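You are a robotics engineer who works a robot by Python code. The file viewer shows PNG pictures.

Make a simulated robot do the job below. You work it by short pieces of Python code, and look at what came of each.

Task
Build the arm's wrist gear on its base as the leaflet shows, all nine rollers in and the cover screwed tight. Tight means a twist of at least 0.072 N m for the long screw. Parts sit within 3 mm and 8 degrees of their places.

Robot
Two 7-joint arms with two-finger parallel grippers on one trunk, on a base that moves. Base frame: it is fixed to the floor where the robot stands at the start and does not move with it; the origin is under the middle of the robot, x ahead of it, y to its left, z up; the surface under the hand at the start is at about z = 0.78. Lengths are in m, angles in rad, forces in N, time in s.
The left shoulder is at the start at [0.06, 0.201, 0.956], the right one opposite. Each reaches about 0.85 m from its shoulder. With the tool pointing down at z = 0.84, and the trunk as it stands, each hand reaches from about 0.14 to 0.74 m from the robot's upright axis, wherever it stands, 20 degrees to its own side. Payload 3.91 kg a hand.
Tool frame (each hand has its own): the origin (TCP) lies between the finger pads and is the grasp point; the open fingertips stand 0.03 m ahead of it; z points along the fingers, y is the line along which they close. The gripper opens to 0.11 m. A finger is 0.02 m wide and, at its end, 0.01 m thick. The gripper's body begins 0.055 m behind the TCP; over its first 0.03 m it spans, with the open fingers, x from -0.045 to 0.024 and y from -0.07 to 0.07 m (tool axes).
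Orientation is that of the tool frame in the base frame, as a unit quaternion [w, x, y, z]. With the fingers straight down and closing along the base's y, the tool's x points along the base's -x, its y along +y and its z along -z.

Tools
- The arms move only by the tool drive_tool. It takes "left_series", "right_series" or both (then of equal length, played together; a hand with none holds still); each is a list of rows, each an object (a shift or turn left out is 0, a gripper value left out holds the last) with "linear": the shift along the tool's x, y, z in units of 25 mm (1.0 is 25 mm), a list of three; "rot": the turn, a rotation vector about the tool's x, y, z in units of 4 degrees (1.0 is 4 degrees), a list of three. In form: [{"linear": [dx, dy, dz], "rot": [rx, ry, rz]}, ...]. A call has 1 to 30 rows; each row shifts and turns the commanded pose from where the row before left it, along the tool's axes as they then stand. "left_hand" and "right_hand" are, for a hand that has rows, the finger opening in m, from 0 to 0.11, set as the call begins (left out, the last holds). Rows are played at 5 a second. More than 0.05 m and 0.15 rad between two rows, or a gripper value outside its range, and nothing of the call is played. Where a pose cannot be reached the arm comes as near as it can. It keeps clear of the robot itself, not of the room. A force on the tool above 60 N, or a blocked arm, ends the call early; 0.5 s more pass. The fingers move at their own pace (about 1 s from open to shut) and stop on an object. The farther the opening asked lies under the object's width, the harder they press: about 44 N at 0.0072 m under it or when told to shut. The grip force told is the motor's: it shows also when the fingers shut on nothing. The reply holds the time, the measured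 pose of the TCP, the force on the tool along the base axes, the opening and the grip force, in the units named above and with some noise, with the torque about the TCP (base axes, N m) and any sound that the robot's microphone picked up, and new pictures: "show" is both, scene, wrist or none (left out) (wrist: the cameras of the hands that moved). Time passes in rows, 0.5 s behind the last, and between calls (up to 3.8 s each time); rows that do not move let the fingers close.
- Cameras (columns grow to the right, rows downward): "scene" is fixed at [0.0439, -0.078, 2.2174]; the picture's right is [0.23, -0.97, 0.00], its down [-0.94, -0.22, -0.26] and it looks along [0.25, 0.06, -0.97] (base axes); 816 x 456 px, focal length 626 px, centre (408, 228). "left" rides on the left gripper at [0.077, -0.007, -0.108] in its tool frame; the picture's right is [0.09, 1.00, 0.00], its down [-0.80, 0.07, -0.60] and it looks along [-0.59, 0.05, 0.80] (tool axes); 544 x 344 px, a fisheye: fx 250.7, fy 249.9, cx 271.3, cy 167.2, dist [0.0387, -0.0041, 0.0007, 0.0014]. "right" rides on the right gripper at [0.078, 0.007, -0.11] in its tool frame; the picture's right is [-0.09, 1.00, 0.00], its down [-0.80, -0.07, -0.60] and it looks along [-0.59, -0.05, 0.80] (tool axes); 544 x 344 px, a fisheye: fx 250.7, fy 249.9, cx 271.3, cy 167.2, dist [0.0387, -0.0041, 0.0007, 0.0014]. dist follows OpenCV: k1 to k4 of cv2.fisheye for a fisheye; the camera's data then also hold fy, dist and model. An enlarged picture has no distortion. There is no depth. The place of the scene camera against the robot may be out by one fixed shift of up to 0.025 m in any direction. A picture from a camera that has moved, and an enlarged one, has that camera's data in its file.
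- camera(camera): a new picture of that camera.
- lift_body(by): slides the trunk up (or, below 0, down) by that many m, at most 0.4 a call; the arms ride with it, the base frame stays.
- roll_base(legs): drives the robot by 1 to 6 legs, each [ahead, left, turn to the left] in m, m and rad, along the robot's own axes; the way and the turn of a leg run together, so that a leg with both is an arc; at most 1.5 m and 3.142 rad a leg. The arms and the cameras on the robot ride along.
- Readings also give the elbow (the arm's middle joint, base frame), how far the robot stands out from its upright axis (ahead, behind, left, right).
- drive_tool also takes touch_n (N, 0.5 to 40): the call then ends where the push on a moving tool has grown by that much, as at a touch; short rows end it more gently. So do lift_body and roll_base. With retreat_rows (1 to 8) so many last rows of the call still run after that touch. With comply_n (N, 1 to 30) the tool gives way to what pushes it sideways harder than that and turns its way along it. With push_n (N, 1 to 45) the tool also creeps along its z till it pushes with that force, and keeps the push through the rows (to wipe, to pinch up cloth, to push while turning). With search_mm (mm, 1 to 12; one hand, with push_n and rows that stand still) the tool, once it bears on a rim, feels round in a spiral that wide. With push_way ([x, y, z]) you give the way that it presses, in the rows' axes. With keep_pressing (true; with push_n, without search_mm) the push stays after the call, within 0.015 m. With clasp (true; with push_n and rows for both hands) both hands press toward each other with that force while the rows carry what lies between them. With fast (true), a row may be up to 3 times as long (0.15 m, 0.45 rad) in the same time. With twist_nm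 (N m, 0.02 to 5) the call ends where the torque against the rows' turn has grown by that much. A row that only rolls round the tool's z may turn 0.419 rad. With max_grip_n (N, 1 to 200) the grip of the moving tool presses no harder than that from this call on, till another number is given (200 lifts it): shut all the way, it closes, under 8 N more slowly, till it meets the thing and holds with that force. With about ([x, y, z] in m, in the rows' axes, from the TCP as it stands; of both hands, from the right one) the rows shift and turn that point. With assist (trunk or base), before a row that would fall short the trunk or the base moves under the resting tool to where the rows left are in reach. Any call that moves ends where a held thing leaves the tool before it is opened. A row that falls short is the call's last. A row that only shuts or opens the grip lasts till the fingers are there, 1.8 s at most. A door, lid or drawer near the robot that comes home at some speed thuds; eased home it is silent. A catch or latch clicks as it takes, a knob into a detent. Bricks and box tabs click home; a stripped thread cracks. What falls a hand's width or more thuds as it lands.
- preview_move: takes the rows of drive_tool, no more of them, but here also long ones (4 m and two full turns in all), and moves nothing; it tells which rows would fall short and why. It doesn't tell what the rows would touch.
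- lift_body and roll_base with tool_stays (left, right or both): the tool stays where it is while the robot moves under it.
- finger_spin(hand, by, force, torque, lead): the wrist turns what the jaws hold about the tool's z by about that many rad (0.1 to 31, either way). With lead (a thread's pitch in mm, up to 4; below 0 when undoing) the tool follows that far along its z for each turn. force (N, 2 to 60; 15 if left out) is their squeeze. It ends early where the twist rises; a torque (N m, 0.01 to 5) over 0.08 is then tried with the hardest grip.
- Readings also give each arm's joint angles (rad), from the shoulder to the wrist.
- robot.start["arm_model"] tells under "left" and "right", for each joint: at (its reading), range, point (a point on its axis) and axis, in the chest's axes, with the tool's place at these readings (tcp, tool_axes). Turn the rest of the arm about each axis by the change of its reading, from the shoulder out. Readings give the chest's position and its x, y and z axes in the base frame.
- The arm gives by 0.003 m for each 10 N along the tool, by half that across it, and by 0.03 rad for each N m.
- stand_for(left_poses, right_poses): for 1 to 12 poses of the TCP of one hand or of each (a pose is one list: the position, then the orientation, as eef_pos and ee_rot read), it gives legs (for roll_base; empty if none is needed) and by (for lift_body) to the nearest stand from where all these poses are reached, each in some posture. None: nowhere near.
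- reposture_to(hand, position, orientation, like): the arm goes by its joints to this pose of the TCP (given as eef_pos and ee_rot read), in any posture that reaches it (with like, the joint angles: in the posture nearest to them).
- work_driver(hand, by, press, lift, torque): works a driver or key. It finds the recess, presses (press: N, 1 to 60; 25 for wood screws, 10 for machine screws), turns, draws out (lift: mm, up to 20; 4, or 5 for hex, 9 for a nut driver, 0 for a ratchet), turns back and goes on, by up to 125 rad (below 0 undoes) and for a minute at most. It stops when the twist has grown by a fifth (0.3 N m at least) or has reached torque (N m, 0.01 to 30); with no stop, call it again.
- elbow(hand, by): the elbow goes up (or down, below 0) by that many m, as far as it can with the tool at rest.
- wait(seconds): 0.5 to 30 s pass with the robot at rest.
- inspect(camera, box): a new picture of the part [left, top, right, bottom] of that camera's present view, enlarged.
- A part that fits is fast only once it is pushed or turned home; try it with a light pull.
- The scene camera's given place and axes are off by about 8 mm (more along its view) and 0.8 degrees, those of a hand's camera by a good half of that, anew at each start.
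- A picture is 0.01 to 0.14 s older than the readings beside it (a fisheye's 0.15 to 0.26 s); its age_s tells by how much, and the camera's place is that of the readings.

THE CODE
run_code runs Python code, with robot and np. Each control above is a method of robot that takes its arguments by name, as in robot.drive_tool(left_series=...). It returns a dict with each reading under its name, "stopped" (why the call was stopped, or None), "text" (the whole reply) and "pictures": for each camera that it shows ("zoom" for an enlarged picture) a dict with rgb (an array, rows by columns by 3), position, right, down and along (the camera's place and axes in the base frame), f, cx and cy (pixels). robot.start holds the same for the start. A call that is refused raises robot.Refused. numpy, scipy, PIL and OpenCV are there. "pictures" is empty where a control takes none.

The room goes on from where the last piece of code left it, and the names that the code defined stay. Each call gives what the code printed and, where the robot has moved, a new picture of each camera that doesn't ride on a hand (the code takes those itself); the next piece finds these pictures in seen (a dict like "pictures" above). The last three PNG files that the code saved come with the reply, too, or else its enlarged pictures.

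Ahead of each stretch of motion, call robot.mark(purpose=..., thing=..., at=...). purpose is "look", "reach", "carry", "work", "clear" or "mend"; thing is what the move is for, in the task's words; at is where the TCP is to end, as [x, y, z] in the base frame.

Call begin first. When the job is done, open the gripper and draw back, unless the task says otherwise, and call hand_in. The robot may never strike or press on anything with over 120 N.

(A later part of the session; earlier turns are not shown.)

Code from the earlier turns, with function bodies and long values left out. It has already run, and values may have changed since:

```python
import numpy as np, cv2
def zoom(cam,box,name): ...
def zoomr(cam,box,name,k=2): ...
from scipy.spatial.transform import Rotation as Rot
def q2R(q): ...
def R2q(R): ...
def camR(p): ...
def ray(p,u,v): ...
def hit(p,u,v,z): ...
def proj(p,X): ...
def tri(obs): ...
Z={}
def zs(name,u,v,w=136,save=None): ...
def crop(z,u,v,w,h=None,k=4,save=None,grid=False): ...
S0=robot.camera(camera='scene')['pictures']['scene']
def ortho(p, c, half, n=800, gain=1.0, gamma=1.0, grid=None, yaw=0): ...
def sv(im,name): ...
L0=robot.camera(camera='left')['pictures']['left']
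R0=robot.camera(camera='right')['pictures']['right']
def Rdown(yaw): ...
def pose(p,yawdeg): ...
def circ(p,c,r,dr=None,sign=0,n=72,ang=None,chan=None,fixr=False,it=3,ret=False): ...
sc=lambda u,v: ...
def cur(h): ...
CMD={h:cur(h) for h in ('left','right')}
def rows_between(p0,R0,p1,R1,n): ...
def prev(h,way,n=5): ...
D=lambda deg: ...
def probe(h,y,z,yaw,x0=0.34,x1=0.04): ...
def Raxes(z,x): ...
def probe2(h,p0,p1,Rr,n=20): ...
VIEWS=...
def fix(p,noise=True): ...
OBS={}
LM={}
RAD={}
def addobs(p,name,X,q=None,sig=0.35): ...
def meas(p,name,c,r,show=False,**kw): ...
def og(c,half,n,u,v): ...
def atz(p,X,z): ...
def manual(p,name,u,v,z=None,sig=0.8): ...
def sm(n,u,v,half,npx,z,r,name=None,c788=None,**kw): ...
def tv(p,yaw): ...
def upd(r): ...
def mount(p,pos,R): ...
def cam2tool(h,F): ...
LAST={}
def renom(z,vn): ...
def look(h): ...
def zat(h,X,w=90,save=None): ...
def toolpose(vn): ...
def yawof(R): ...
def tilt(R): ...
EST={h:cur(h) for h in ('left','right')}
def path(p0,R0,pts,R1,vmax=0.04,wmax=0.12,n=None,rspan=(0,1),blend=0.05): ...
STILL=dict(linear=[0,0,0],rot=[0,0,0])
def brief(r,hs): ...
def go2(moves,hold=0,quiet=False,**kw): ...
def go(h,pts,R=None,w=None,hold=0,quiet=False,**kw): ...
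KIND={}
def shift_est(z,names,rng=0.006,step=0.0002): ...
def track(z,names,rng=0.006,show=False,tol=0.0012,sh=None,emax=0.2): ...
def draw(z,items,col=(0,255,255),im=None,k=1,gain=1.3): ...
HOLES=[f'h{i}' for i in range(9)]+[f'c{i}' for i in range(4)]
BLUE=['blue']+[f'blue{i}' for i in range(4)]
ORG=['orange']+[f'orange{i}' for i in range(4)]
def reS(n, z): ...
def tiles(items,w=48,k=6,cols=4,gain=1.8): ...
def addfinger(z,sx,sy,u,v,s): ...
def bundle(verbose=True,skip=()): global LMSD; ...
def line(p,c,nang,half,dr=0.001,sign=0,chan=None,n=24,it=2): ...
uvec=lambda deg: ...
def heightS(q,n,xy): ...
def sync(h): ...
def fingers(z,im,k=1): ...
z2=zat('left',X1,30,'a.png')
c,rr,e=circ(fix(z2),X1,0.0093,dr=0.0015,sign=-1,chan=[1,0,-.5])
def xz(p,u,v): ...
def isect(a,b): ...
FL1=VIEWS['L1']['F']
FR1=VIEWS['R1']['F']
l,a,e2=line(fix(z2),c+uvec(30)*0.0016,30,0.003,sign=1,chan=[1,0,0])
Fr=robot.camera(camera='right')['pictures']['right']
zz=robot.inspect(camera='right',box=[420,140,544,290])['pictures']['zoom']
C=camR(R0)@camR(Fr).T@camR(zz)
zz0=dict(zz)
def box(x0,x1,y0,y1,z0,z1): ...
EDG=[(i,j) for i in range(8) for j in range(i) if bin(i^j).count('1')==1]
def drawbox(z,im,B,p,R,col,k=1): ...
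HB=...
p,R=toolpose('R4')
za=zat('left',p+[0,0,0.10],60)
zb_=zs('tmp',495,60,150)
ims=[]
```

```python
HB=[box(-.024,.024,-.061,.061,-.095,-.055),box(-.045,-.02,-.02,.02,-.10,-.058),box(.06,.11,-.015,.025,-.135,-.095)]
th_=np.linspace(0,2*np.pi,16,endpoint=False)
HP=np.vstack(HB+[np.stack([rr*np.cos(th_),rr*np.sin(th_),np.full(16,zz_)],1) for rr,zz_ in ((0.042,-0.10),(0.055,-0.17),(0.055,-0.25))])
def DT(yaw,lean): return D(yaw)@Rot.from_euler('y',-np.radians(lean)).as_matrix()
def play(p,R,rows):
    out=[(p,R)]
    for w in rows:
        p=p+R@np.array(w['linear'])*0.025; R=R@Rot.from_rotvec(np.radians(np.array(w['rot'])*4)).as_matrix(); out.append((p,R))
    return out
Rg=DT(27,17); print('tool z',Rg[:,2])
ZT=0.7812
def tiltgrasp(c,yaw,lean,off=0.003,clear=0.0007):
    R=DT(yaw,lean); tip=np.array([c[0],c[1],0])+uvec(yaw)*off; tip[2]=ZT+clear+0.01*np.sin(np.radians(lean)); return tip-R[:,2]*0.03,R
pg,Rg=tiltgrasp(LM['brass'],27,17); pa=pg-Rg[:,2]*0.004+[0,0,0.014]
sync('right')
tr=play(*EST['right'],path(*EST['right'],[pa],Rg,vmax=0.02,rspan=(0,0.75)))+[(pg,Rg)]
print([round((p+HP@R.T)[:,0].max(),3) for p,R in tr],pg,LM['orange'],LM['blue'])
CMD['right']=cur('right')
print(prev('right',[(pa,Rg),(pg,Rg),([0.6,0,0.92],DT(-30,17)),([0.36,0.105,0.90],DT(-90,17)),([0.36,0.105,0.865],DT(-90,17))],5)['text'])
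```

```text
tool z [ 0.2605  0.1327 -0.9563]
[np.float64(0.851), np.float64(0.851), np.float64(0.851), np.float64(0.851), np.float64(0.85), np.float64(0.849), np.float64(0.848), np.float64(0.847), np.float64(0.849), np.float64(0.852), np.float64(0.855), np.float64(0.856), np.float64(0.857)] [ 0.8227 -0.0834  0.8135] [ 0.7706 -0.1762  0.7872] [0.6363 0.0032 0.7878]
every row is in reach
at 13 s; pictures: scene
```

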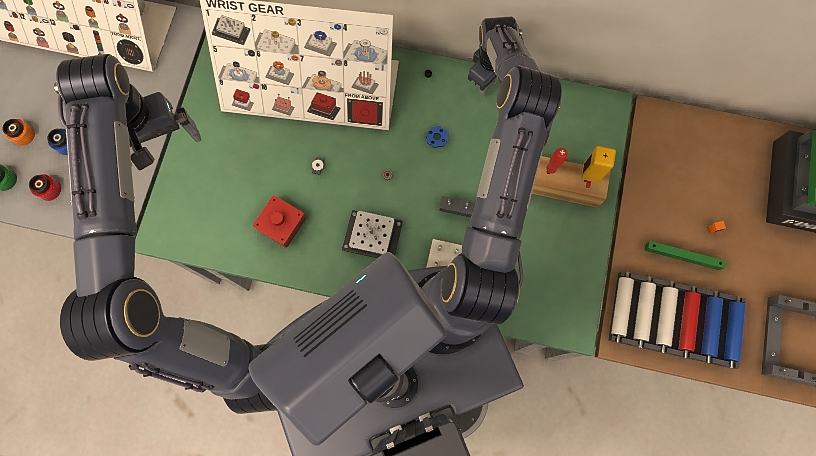

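```python
robot.mark(purpose='mend',thing='brass cam',at=[float(x) for x in pg])
r=go('right',[pa],Rg,hold=2,vmax=0.02,rspan=(0,0.75))
F=look('right'); ims=[]
for grp,w in ((['brass'],90),(ORG,130),(BLUE,110)):
    z=zat('right',np.mean([LM[n] for n in grp],0),w); Z['t'+grp[0]]=z; ok=track(z,grp,0.005,show=grp[0]=='brass'); ims.append(draw(z,ok))
    if grp[0]=='brass': okb=ok
addobs(z2,'brass',circ(fix(z2),LM['brass'],0.0093,dr=0.0015,sign=-1,chan=[1,0,-.5])[0],sig=1.0)
bundle(); p,R=toolpose(LAST['right']); print(p,yawof(R),tilt(R),LM['brass'])
fingers(Z['tbrass'],ims[0]); sv(np.hstack(ims),'a.png')
sv(ortho(fix(Z['tbrass']),LM['brass'],0.012,600,1.7,1,0.002),'b.png')
```

```text
right pos [ 0.8227 -0.0847  0.8322] yaw 27.25 tilt [14.82  7.68] F [-0.6, -0.2, 0.1] T [0.01, -0.01, -0.01] w 0.0295 gf 0.0
t 15.9 stopped None trunk [-0.57, 0.02] {'left_mean force': [0.42, -0.34, 0.02], 'right_mean force': [-0.03, 0.4, 0.03], "right joints allow a turn about the tool's z of": [4.014, -3.142]}
R6 brass [ 0.79 -1.66  0.  ] 9.36 0.045 
scene [-4.92  2.14 -3.11  9.12  7.43 -5.09] sd [2.98 2.76 2.11 1.92 2.18 1.24]
left [  5.5    3.   -11.11   5.79   4.21   2.45] sd [0.47 0.24 0.56 0.98 1.91 1.21]
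right [ 8.79 -2.19 -6.8  -0.58  0.39  8.42] sd [0.42 0.25 0.59 1.3  1.52 1.19]
finger [9.698  0.8022] max res 0.26 cost 85/214 res mm median 0.048 [(('S', 'r0'), 0.41), (('R1', 'wash'), 0.39), (('R0', 'shaft'), 0.38), (('L0', 'r2'), 0.31)]
[ 0.8217 -0.084   0.8326] 27.238489485163747 [14.8754  7.7358] [ 0.8284 -0.0818  0.7878]
at 16 s; pictures: scene, a.png, b.png
```

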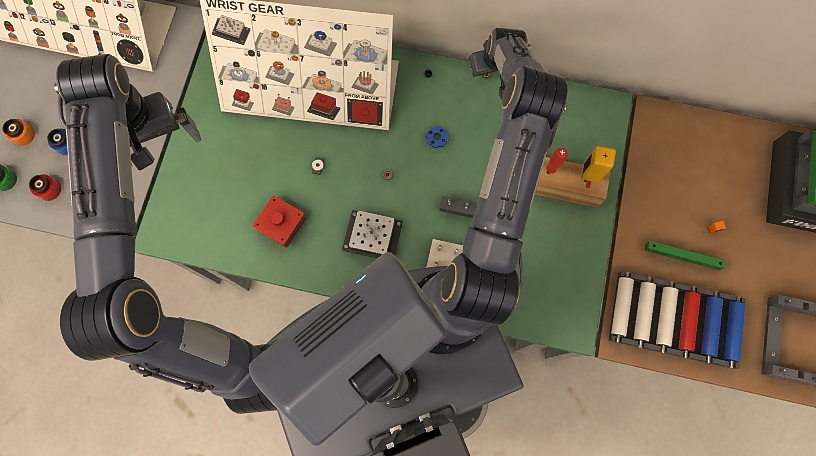

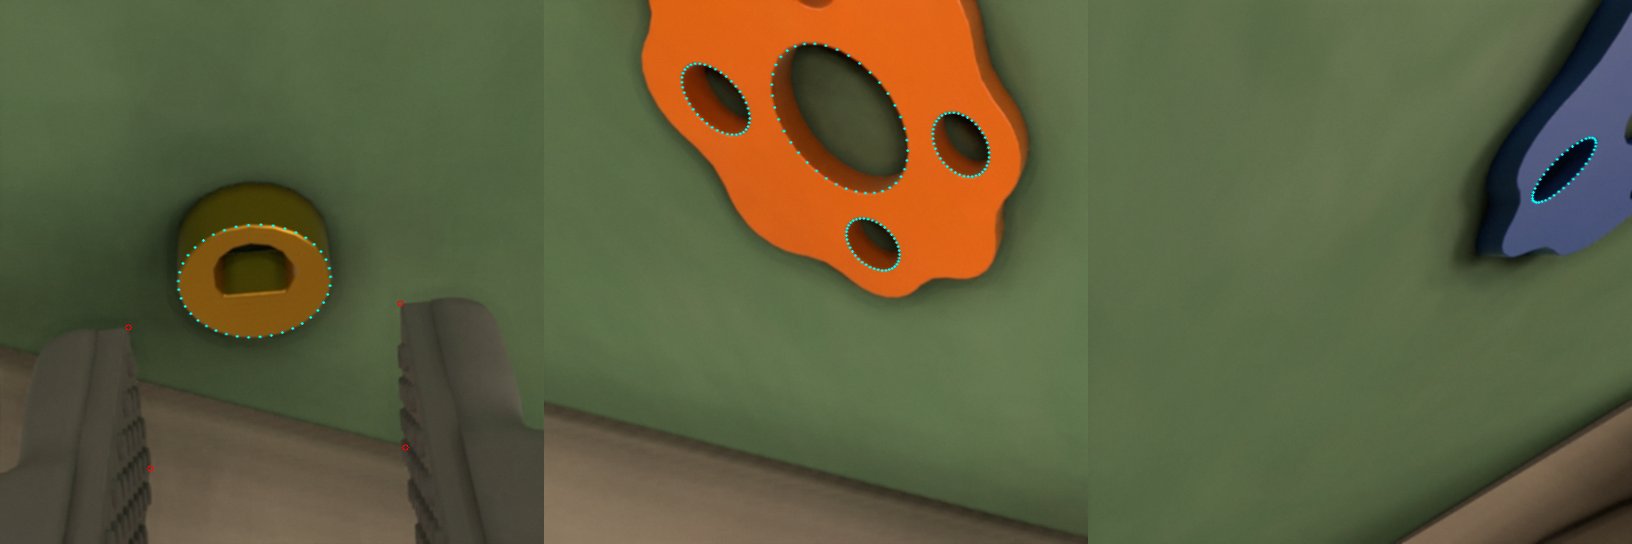

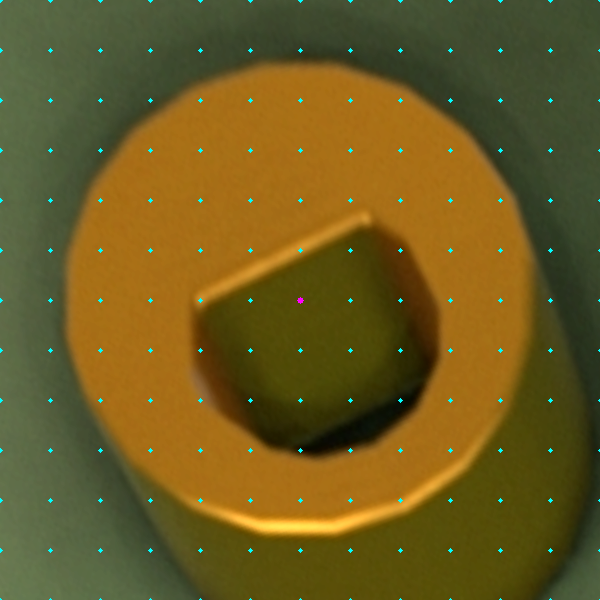

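```python
def camfit(q,c,nang,ecc=-0.0016,chan=[1,0,-1],sign=-1,hs=1,**kw):
    c,r,e=circ(q,c,0.0093,dr=0.001,sign=sign,chan=chan,**kw)
    l,a,e2=line(q,c+uvec(nang)*(0.0032+ecc),nang,0.0027,sign=hs)
    return c,r,e,a,(l-c)@uvec(a),e2
print(camfit(fix(Z['tbrass']),LM['brass'],26))
ZT=LM['brass'][2]-0.007
pg,Rg=tiltgrasp(LM['brass'],26.5,17,clear=0.0008); sync('right')
r=go('right',[pg],Rg,hold=3,n=5,touch_n=4)
F=look('right'); ims=[]
for grp,w in ((['brass'],90),(ORG,130)):
    z=zat('right',np.mean([LM[n] for n in grp],0),w); Z['t'+grp[0]]=z; ok=track(z,grp,0.003,show=grp[0]=='brass'); ims.append(draw(z,ok))
bundle(); p,R=toolpose(LAST['right']); print(p,pg,yawof(R),tilt(R),LM['brass'],'cam in tool',R.T@(LM['brass']-p)*1e3,'lowest corner over bench',(p+R@[0.01,0,0.03])[2]-(LM['brass'][2]-0.007))
fingers(Z['tbrass'],ims[0]); FL=look('left'); ims.append(draw(zat('left',LM['brass'],25),[])); sv(np.hstack(ims),'a.png')
```

```text
(array([ 0.8285, -0.0818,  0.7878]), np.float64(0.009399559035426735), np.float64(0.040528262500511524), np.float64(26.860966213125884), np.float64(0.001542590859815328), np.float64(0.0374193283796152))
right pos [ 0.8241 -0.085   0.8109] yaw 26.30 tilt [15.23  7.51] F [-1.0, -0.1, -0.4] T [0.01, 0.0, -0.01] w 0.0295 gf 0.1
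t 17.7 stopped None trunk [-0.57, 0.02] {'left_mean force': [0.18, 0.34, 0.29], 'right_mean force': [0.24, 0.12, -0.09], "right joints allow a turn about the tool's z of": [4.014, -3.142]}
R7 brass [ 0.34 -0.75  0.  ] 9.35 0.05 
scene [-5.24  2.55 -2.87  8.84  7.28 -5.36] sd [2.96 2.74 2.1  1.9  2.17 1.21]
left [  5.6    3.04 -11.24   5.95   4.03   2.64] sd [0.45 0.23 0.55 0.96 1.89 1.19]
right [ 8.92 -2.1  -7.   -0.26  0.37  8.75] sd [0.38 0.24 0.57 1.26 1.48 1.15]
finger [9.7144 0.8569] max res 0.26 cost 88/224 res mm median 0.044 [(('S', 'r0'), 0.41), (('R1', 'wash'), 0.41), (('R0', 'shaft'), 0.39), (('L0', 'r2'), 0.31)]
[ 0.823  -0.0849  0.8122] [ 0.8233 -0.0843  0.8132] 26.224900872091155 [15.2205  7.51  ] [ 0.8286 -0.082   0.7878] cam in tool [ 1.1829  0.1629 25.1692] lowest corner over bench -0.00022587076345714774
at 18 s; pictures: scene, a.png
```

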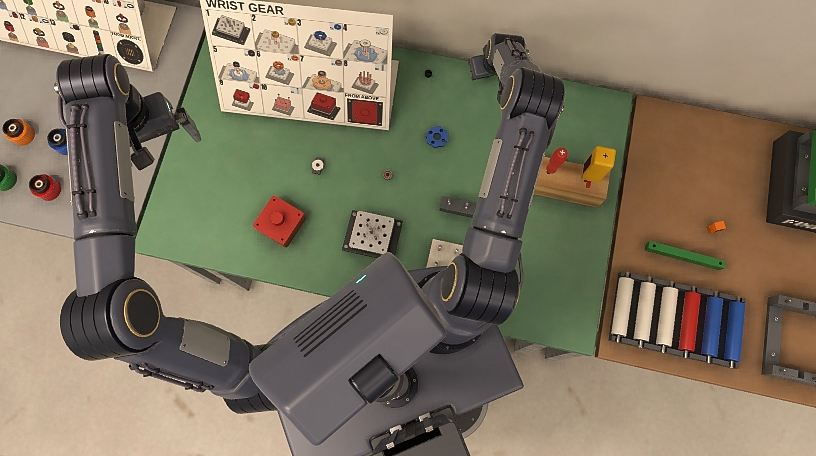

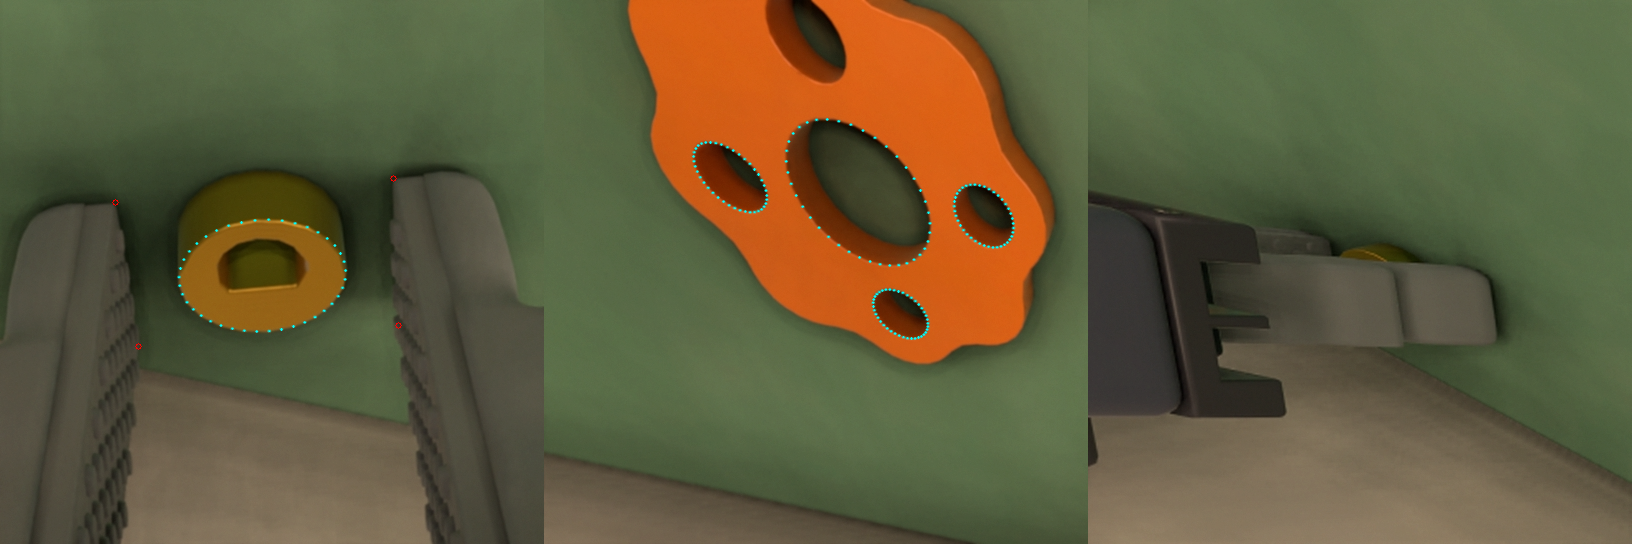

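```python
def grip(h,w,n=1,**kw):
    r=upd(robot.drive_tool(**{h+'_series':[STILL]*n,h+'_hand':w},**kw)); brief(r,[h]); return r
sync('right')
r=grip('right',0.0,1,max_grip_n=30)
F=look('right'); ims=[]
z=zat('right',LM['orange'],130); track(z,ORG,0.003)
z=zat('right',LM['brass'],70); Z['hold']=z; bundle()
res=camfit(fix(z),LM['brass'],27); print(res)
p,R=toolpose(LAST['right']); print(p,yawof(R),tilt(R),R.T@(res[0]-p)*1e3)
sv(np.hstack([draw(z,[(res[0],res[1])]),ortho(fix(z),res[0],0.012,544,1.7,1,0.002)]),'a.png')
```

```text
right pos [ 0.824  -0.0851  0.8111] yaw 26.16 tilt [15.    7.56] F [0.0, 0.3, 0.6] T [0.02, -0.01, 0.01] w 0.0178 gf 28.7
t 18.9 stopped None trunk [-0.57, 0.02] {'left_mean force': [0.16, 0.29, -0.11], 'right_mean force': [0.21, -0.2, -0.21], "right joints allow a turn about the tool's z of": [4.014, -3.142]}
scene [-5.3   2.53 -2.8   8.86  7.25 -5.35] sd [2.94 2.73 2.1  1.9  2.16 1.2 ]
left [  5.62   3.03 -11.26   5.92   4.     2.62] sd [0.44 0.23 0.54 0.95 1.88 1.18]
right [ 8.94 -2.1  -7.02 -0.27  0.33  8.72] sd [0.36 0.23 0.55 1.24 1.46 1.13]
finger [9.716  0.8651] max res 0.26 cost 88/232 res mm median 0.043 [(('S', 'r0'), 0.41), (('R1', 'wash'), 0.41), (('R0', 'shaft'), 0.39), (('L0', 'r2'), 0.31)]
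(array([ 0.829 , -0.0826,  0.7878]), np.float64(0.009370471947414834), np.float64(0.07648266819777153), np.float64(26.98742928481754), np.float64(0.0015678540966531799), np.float64(0.024575644870840435))
[ 0.824  -0.085   0.8121] 26.23784864979044 [14.9867  7.5566] [ 1.8033 -0.0679 24.8351]
at 19 s; pictures: scene, a.png
```

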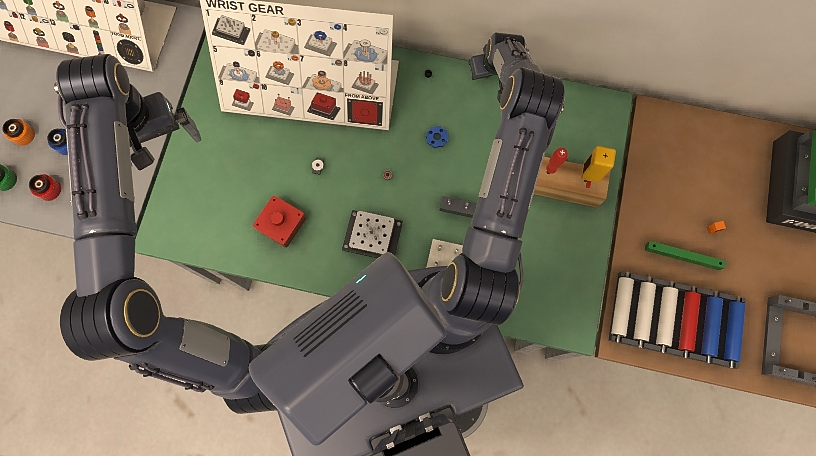

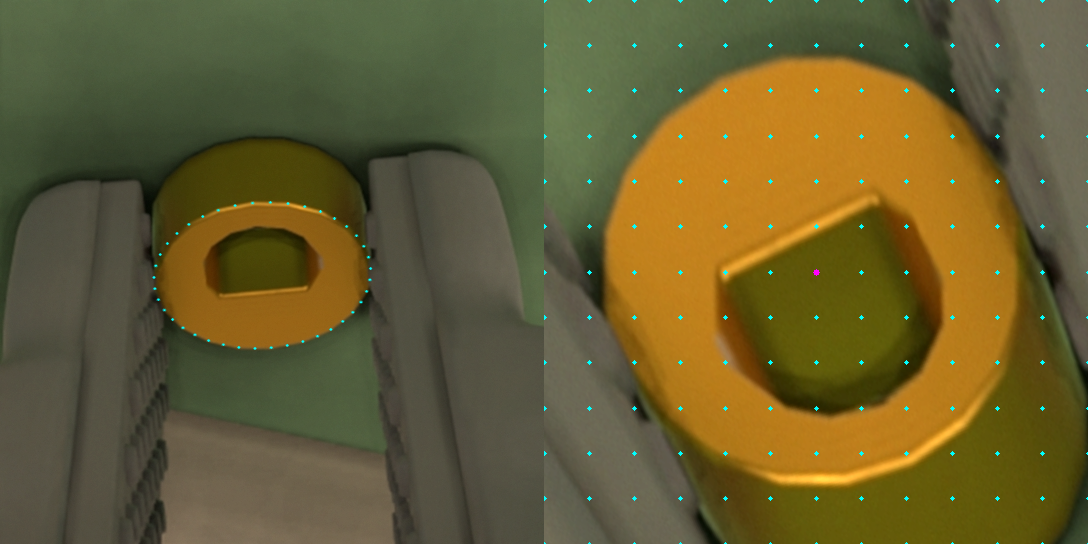

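```python
Rz_=lambda deg:Rot.from_euler('z',deg,degrees=True).as_matrix()
def gear():
    Hc=np.array([LM[n] for n in HOLES[:9]]); G=Hc.mean(0); return G,np.mean([(np.degrees(np.arctan2(*(Hc[i]-G)[1::-1]))+90-40*i+180)%360-180 for i in range(9)])
HELD={}
def sethold(h,c,ang,vn=None):
    p,R=toolpose(vn or LAST[h]); HELD[h]=(R.T@(c-p),R.T@Rz_(ang))
def toolfor(h,c,ang):
    R=Rz_(ang)@HELD[h][1].T; return np.array(c,float)-R@HELD[h][0],R
def partnow(h,pose=None):
    p,R=pose or toolpose(LAST[h]); Rp=R@HELD[h][1]; return p+R@HELD[h][0],np.degrees(np.arctan2(Rp[1,0],Rp[0,0])),np.degrees(Rp[:2,2])
res=camfit(fix(Z['hold']),LM['brass']+[0,0,-0.0002],27)
sethold('right',res[0],res[3]); print(HELD['right'][0]*1e3)
GC,gy=gear(); print(GC,gy)
ph,Rh=toolfor('right',GC+uvec(-90+gy)*0.0016+[0,0,0.030+0.007+0.020],-90+gy); print(ph,yawof(Rh),tilt(Rh))
sync('right'); p0=EST['right'][0]
pts=[p0+[-0.012,-0.006,0.075],[0.42,0.06,0.94],ph]
rows=path(*EST['right'],pts,Rh,rspan=(0.2,0.95),blend=0.06); tr=play(*EST['right'],rows)
print(len(rows),max((p+HP@R.T)[:,0].max() for p,R in tr)); print(robot.preview_move(right_series=rows)['text'])
robot.mark(purpose='carry',thing='brass cam',at=[float(x) for x in ph])
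r=go('right',pts,Rh,rspan=(0.2,0.95),blend=0.06,hold=2); print(r['right_joint angles'],r['right_elbow'])
F=look('right'); z=zat('right',GC,150); Z['tg']=z
c,a,t=partnow('right'); sv(draw(z,[(LM[n],RAD[n]) for n in HOLES]+[(c,0.0093)],k=2),'a.png')
```

```text
[ 1.6436 -0.0809 25.0932]
[0.3599 0.0981 0.8162] -0.01389718510459185
[0.36   0.1023 0.8977] -91.09142871652634 [ -0.1673 -16.7832]
30 0.8572117865127249
every row is in reach
right pos [0.3596 0.1023 0.8988] yaw -90.92 tilt [ -0.13 -16.51] F [0.4, 0.3, -0.7] T [0.02, -0.02, 0.0] w 0.0178 gf 28.8
t 25.8 stopped None trunk [-0.57, 0.02] {"right joints allow a turn about the tool's z of": [1.047, -6.283]}
[-1.271, 1.244, -0.944, 2.051, 0.71, 0.82, 2.129] [0.1647, 0.1115, 1.3327]
at 26 s; pictures: scene, a.png
```

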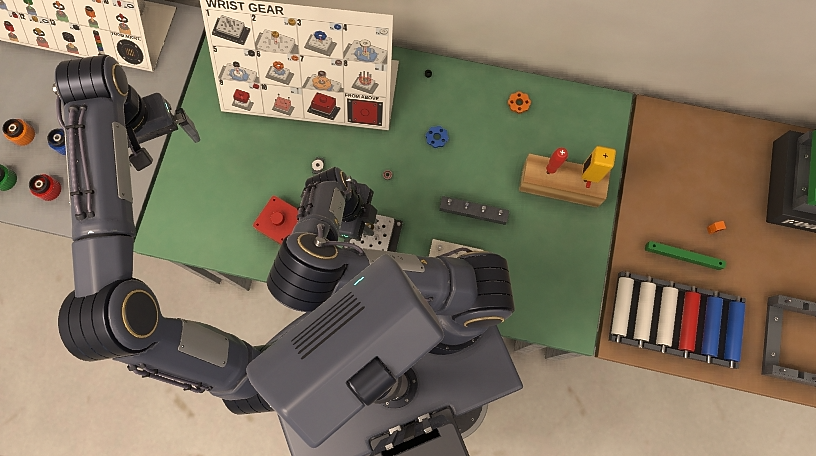

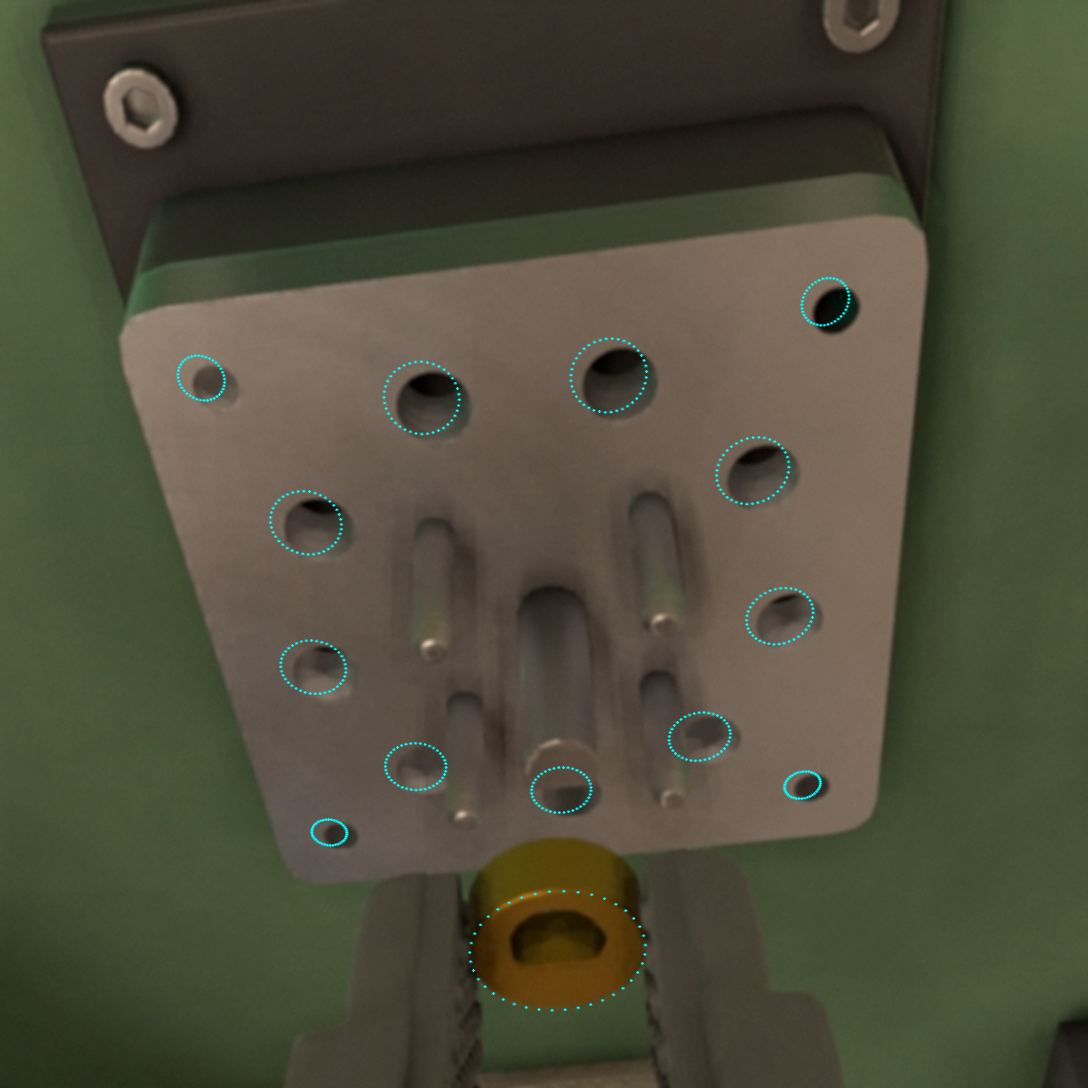

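```python
z=Z['tg']; ok=track(z,HOLES,0.003,show=True)
bundle()
zA=zat('right',GC+[0,0,0.035],75); Z['tg2']=zA
GC,gy=gear(); c,a,t=partnow('right'); print('part',(c-GC)*1e3,a,t)
PINS=lambda:[(GC+[sx*0.01295,sy*0.01295,0.0233],0.0012) for sx in(1,-1) for sy in (1,-1)]
sv(np.hstack([draw(z,[(LM[n],RAD[n]) for n in HOLES]+[(c,0.0093)]+PINS()+[(GC+[0,0,0.030],0.0044)],k=1.7),draw(zA,[(LM[n],RAD[n]) for n in HOLES]+[(c,0.0093)]+PINS()+[(GC+[0,0,0.030],0.0044)],k=1.7)]),'a.png')
```

```text
R9 h0 [ 1.43 -0.98  0.  ] 4.2 0.118 
R9 h1 [ 1.27 -1.54  0.  ] 4.78 0.186 
R9 h2 [ 1.29 -1.02  0.  ] 4.25 0.074 
R9 h3 [ 1.28 -1.03  0.  ] 4.15 0.077 
R9 h4 [ 1.21 -1.2   0.  ] 4.16 0.05 
R9 h5 [ 1.22 -1.23  0.  ] 4.18 0.06 
R9 h6 [ 1.34 -1.12  0.  ] 4.2 0.075 
R9 h7 [ 1.36 -1.54  0.  ] 4.62 0.122 
R9 h8 [ 1.5  -1.64  0.  ] 4.7 0.211 REJ
R9 c0 [ 1.37 -0.71  0.  ] 2.46 0.076 
R9 c1 [ 1.22 -1.14  0.  ] 2.45 0.049 
R9 c2 [ 1.29 -1.28  0.  ] 2.53 0.065 
R9 c3 [ 1.56 -0.94  0.  ] 2.42 0.09 
scene [-4.5   2.13 -3.77  8.85  7.35 -5.01] sd [2.78 2.68 1.96 1.82 2.05 1.12]
left [  5.59   3.08 -11.27   6.34   4.17   2.5 ] sd [0.43 0.23 0.44 0.92 1.72 1.14]
right [ 8.97 -2.04 -7.12  0.39  0.43  8.74] sd [0.32 0.22 0.42 1.16 1.35 1.06]
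finger [9.7145 0.8818] max res 0.27 cost 101/256 res mm median 0.050 [(('S', 'r0'), 0.42), (('R1', 'wash'), 0.4), (('R0', 'shaft'), 0.38), (('R9', 'h1'), 0.28)]
part [-1.6411 -0.4934 57.868 ] -89.92312918747818 [ 0.0609 -0.275 ]
at 26 s; pictures: a.png
```

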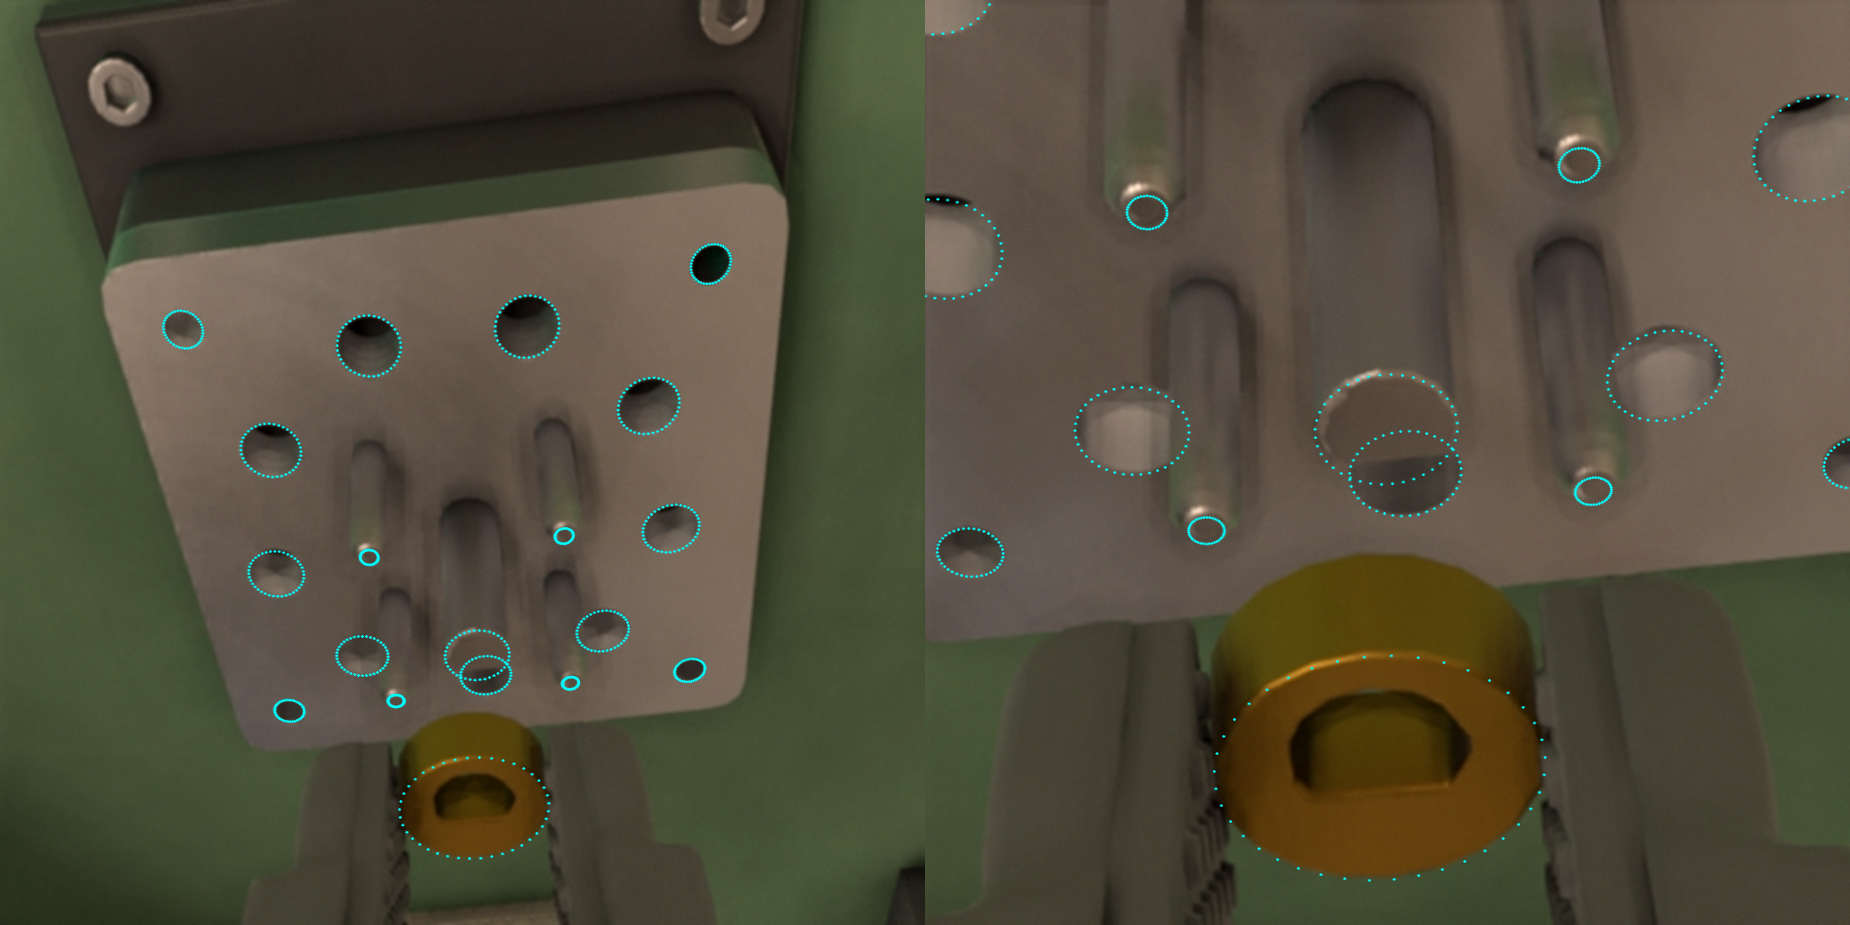

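```python
for n in ('h1','h7'): OBS.pop(('R9',n),None)
def trackg(z,names,rng=0.003,show=False,emax=0.1,rtol=0.00022):
    q=fix(z); H,W=z['rgb'].shape[:2]
    def ins(n):
        uv=proj(q,LM[n]+np.array([[1,0,0],[-1,0,0],[0,1,0],[0,-1,0]])*(RAD[n]+0.002)); return (uv>0).all() and (uv[:,0]<W).all() and (uv[:,1]<H).all()
    names=[n for n in names if ins(n)]
    if not names: return []
    s=shift_est(z,names,rng); res=[]
    for n in names:
        c,r,e=circ(q,LM[n]+s,RAD[n],dr=0.0008,**KIND[n]); res.append((n,c,r,e,abs(r-RAD[n]+0.00005)<rtol and e<emax and np.linalg.norm(c-LM[n]-s)<0.0007))
    ok=[]
    for n,c,r,e,g in res:
        if g: addobs(z,n,c,q,sig=0.35+8*max(e-0.04,0)); ok.append((n,c,r))
    if show: print(z['view'],'ok',[o[0] for o in ok],'rej',[x[0] for x in res if not x[4]],'shift',(s*1e3).round(1))
    return ok
bundle(False); GC,gy=gear(); sync('right')
pt,Rt=toolfor('right',GC+uvec(-90+gy)*0.0016+[0,0,0.0395],-90+gy)
robot.mark(purpose='carry',thing='brass cam',at=[float(x) for x in pt-[0,0,0.011]])
r=go('right',[pt],Rt,n=4,hold=2)
F=look('right'); z=zat('right',GC,170); trackg(z,HOLES,show=True); bundle(False)
zA=zat('right',GC+[0,0,0.030],75)
GC,gy=gear(); c,a,t=partnow('right'); print('part',(c-GC)*1e3,a,t)
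PINS=lambda:[(GC+[sx*0.01295,sy*0.01295,0.0227],0.0012) for sx in(1,-1) for sy in (1,-1)]
it=[(LM[n],RAD[n]) for n in HOLES]+[(c,0.0093),(c-[0,0,.007],0.0093)]+PINS()+[(GC+[0,0,0.030],0.0044)]
sv(np.hstack([draw(z,it,k=1.7),draw(zA,it,k=1.7)]),'a.png')
```

```text
right pos [0.3615 0.1013 0.8807] yaw -91.18 tilt [ -0.17 -17.14] F [0.0, -0.3, 0.5] T [0.0, 0.01, 0.04] w 0.0178 gf 28.6
t 27.1 stopped None trunk [-0.57, 0.02] {'left_mean force': [0.29, -0.07, 0.02], 'right_mean force': [-0.1, 0.59, 0.18], "right joints allow a turn about the tool's z of": [1.047, -6.283]}
R10 ok ['h2', 'h3', 'h4', 'h5', 'h6', 'c0', 'c1', 'c2'] rej ['h0', 'h1', 'h7', 'h8', 'c3'] shift [ 0.6 -0.2  0. ]
part [ 0.7879 -2.4383 38.9426] -90.05691481136094 [0.0021 0.4586]
at 27 s; pictures: scene, a.png
```

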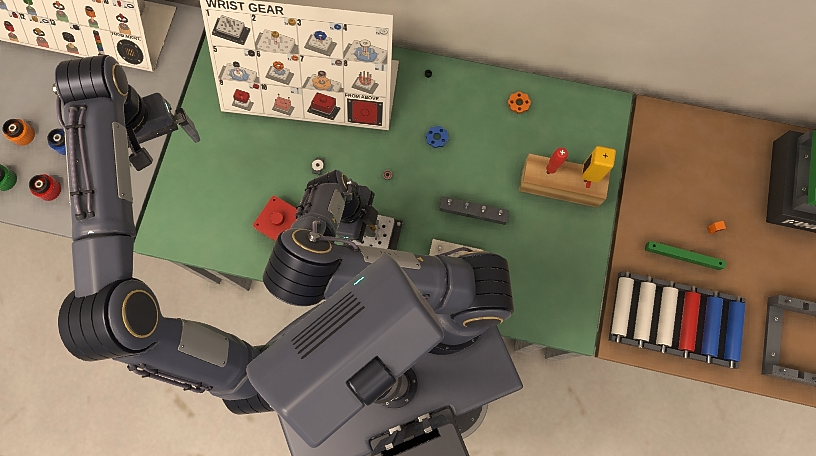

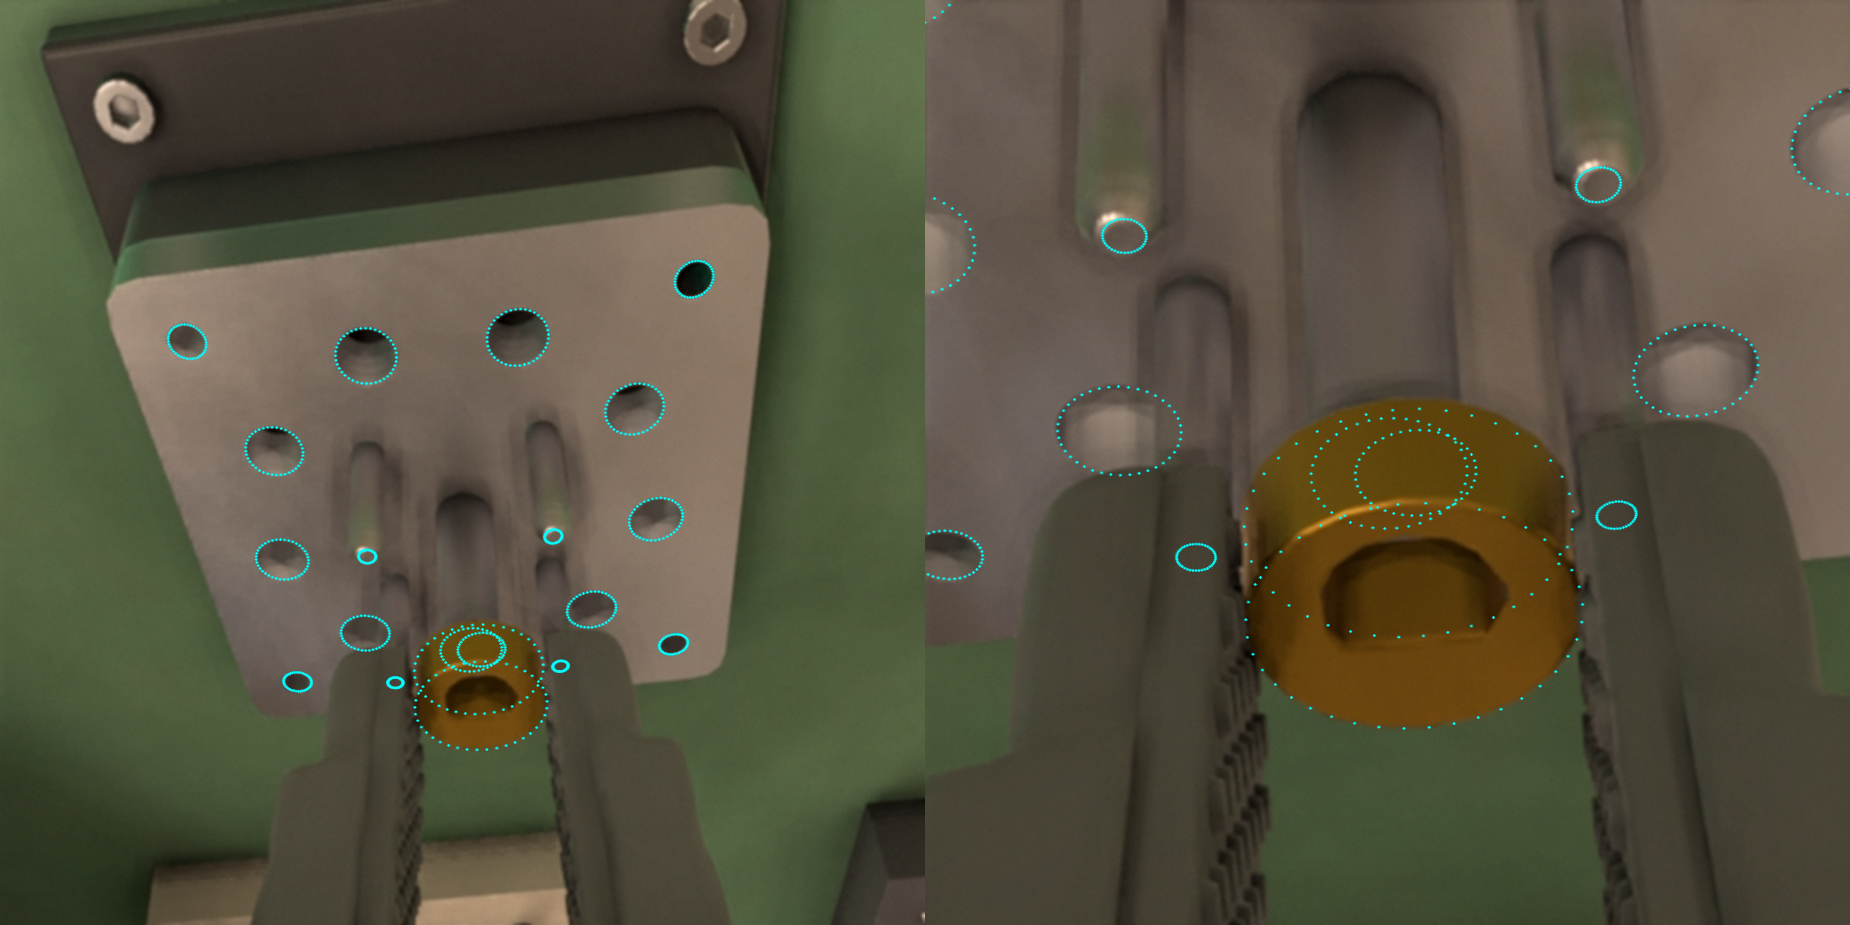

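```python
sync('right')
pt,Rt=toolfor('right',GC+uvec(-90+gy)*0.0016+[0,0,0.0385],-90+gy)
r=go('right',[pt],Rt,n=2,hold=2)
def fixg(h,w=170,names=None,show=True):
    global GC,gy
    look(h); z=zat(h,GC,w); trackg(z,names or HOLES,show=show); bundle(False); GC,gy=gear()
    if h in HELD:
        c,a,t=partnow(h); print('part',((c-GC)*1e3).round(2),round(a,2),t.round(2))
    return z
z=fixg('right')
```

```text
right pos [0.3597 0.1032 0.879 ] yaw -91.16 tilt [ -0.25 -16.75] F [0.2, 0.5, -0.4] T [0.01, -0.01, 0.02] w 0.0178 gf 28.6
t 28.0 stopped None trunk [-0.57, 0.02] {'left_mean force': [0.36, 0.09, 0.52], 'right_mean force': [-0.31, -0.51, -0.19], "right joints allow a turn about the tool's z of": [1.047, -6.283]}
R11 ok ['h2', 'h3', 'h4', 'h5', 'h6', 'c0', 'c1', 'c2', 'c3'] rej ['h0', 'h1', 'h7', 'h8'] shift [0.  1.2 0. ]
part [ 0.01 -1.43 38.59] -90.07 [0.03 0.02]
at 28 s; pictures: scene, 240_zoom.png
```

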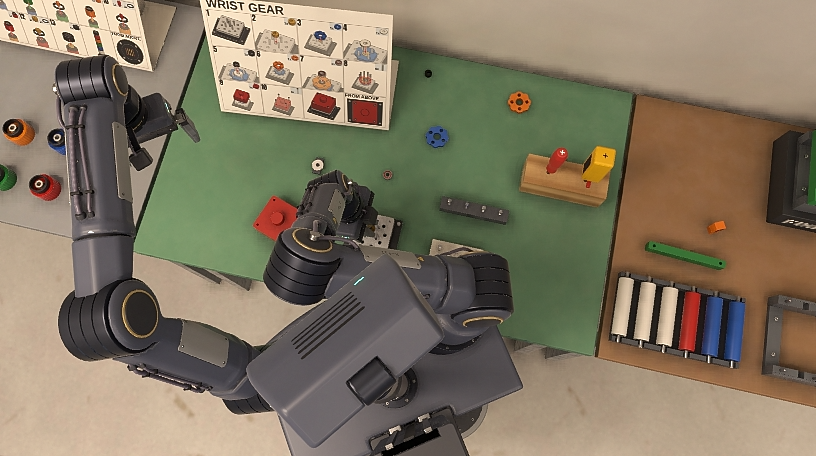

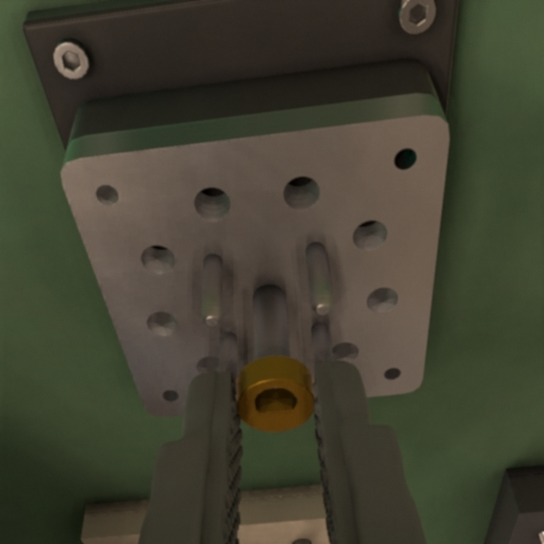

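```python
def rows_world(h,d,n):
    R=EST[h][1]; return [dict(linear=[float(x) for x in R.T@np.array(d,float)/n/0.025],rot=[0,0,0])]*n
def slide(h,d,n,hold=2,**kw):
    r=upd(robot.drive_tool(**{h+'_series':rows_world(h,d,n)+[STILL]*hold},**kw)); p1=EST[h][0]+np.array(d,float)
    EST[h]=(cur(h)[0] if r['stopped'] else p1,EST[h][1]); brief(r,[h]); return r
sync('right')
r=slide('right',[0,-0.0001,-0.012],8,touch_n=3)
z=fixg('right'); zA=zat('right',GC+[0,0,0.025],75,'a.png')
```

```text
right pos [0.3607 0.1016 0.8662] yaw -90.99 tilt [ -0.22 -16.75] F [-1.5, -0.9, -0.2] T [-0.02, 0.03, -0.05] w 0.0178 gf 28.8
t 30.2 stopped None trunk [-0.57, 0.02] {'left_mean force': [-0.17, -0.04, 0.16], 'right_mean force': [-1.77, -0.87, 0.39], "right joints allow a turn about the tool's z of": [1.047, -6.283]}
R12 ok ['h2', 'h3', 'h4', 'h7', 'c0', 'c1', 'c2', 'c3'] rej ['h0', 'h1', 'h5', 'h6', 'h8'] shift [-0.2 -0.2  0. ]
part [ 0.37 -1.89 26.61] -90.0 [0.1  0.04]
at 30 s; pictures: scene, a.png
```

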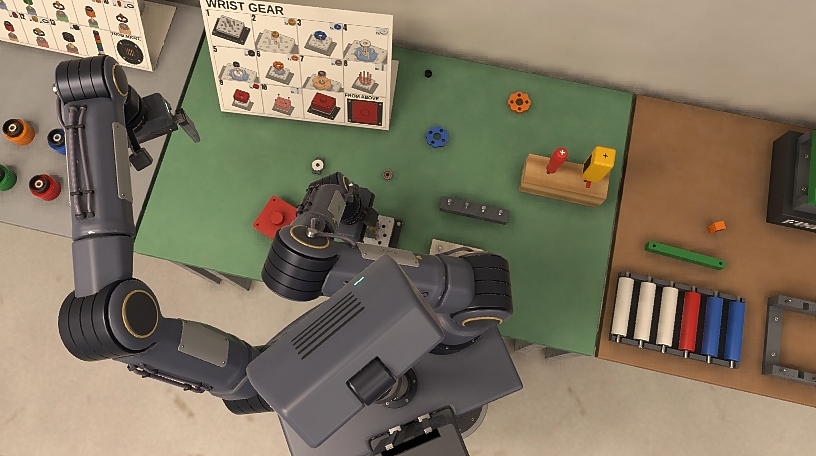

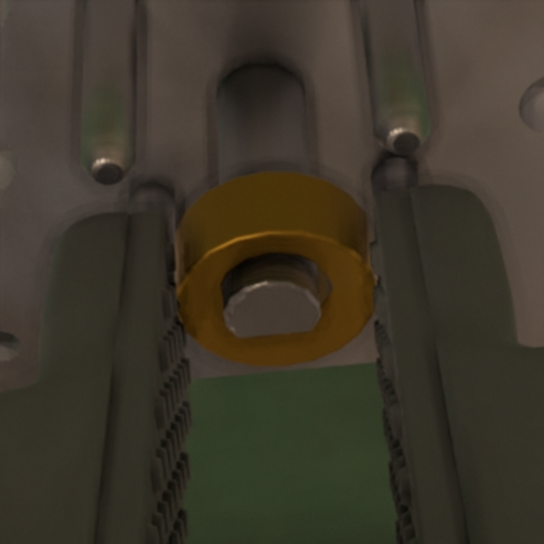

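```python
robot.mark(purpose='clear',thing='brass cam',at=[0.36,0.105,0.89])
sync('right'); HELD.pop('right')
r=grip('right',0.028,2)
z=fixg('right'); zA=zat('right',GC+[0,0,0.012],85)
sv(draw(zA,[(GC+[0,-0.0016,0.0075],0.0093),(GC+[0,-0.0016,0.0],0.0093)],k=1.7,gain=1.8),'a.png')
```

```text
right pos [0.3599 0.1018 0.8677] yaw -91.21 tilt [  0.07 -16.91] F [-0.4, 0.4, 0.9] T [0.0, 0.01, -0.02] w 0.0279 gf 0.1
t 31.2 stopped None trunk [-0.57, 0.02] {'left_mean force': [-0.01, 0.02, 0.03], 'right_mean force': [-0.51, -0.4, -0.23], "right joints allow a turn about the tool's z of": [1.047, -6.283]}
R13 ok ['h2', 'h3', 'h4', 'h5', 'h7', 'c1', 'c2'] rej ['h0', 'h1', 'h6', 'h8', 'c0', 'c3'] shift [-0.6 -0.8  0. ]
at 31 s; pictures: scene, a.png
```

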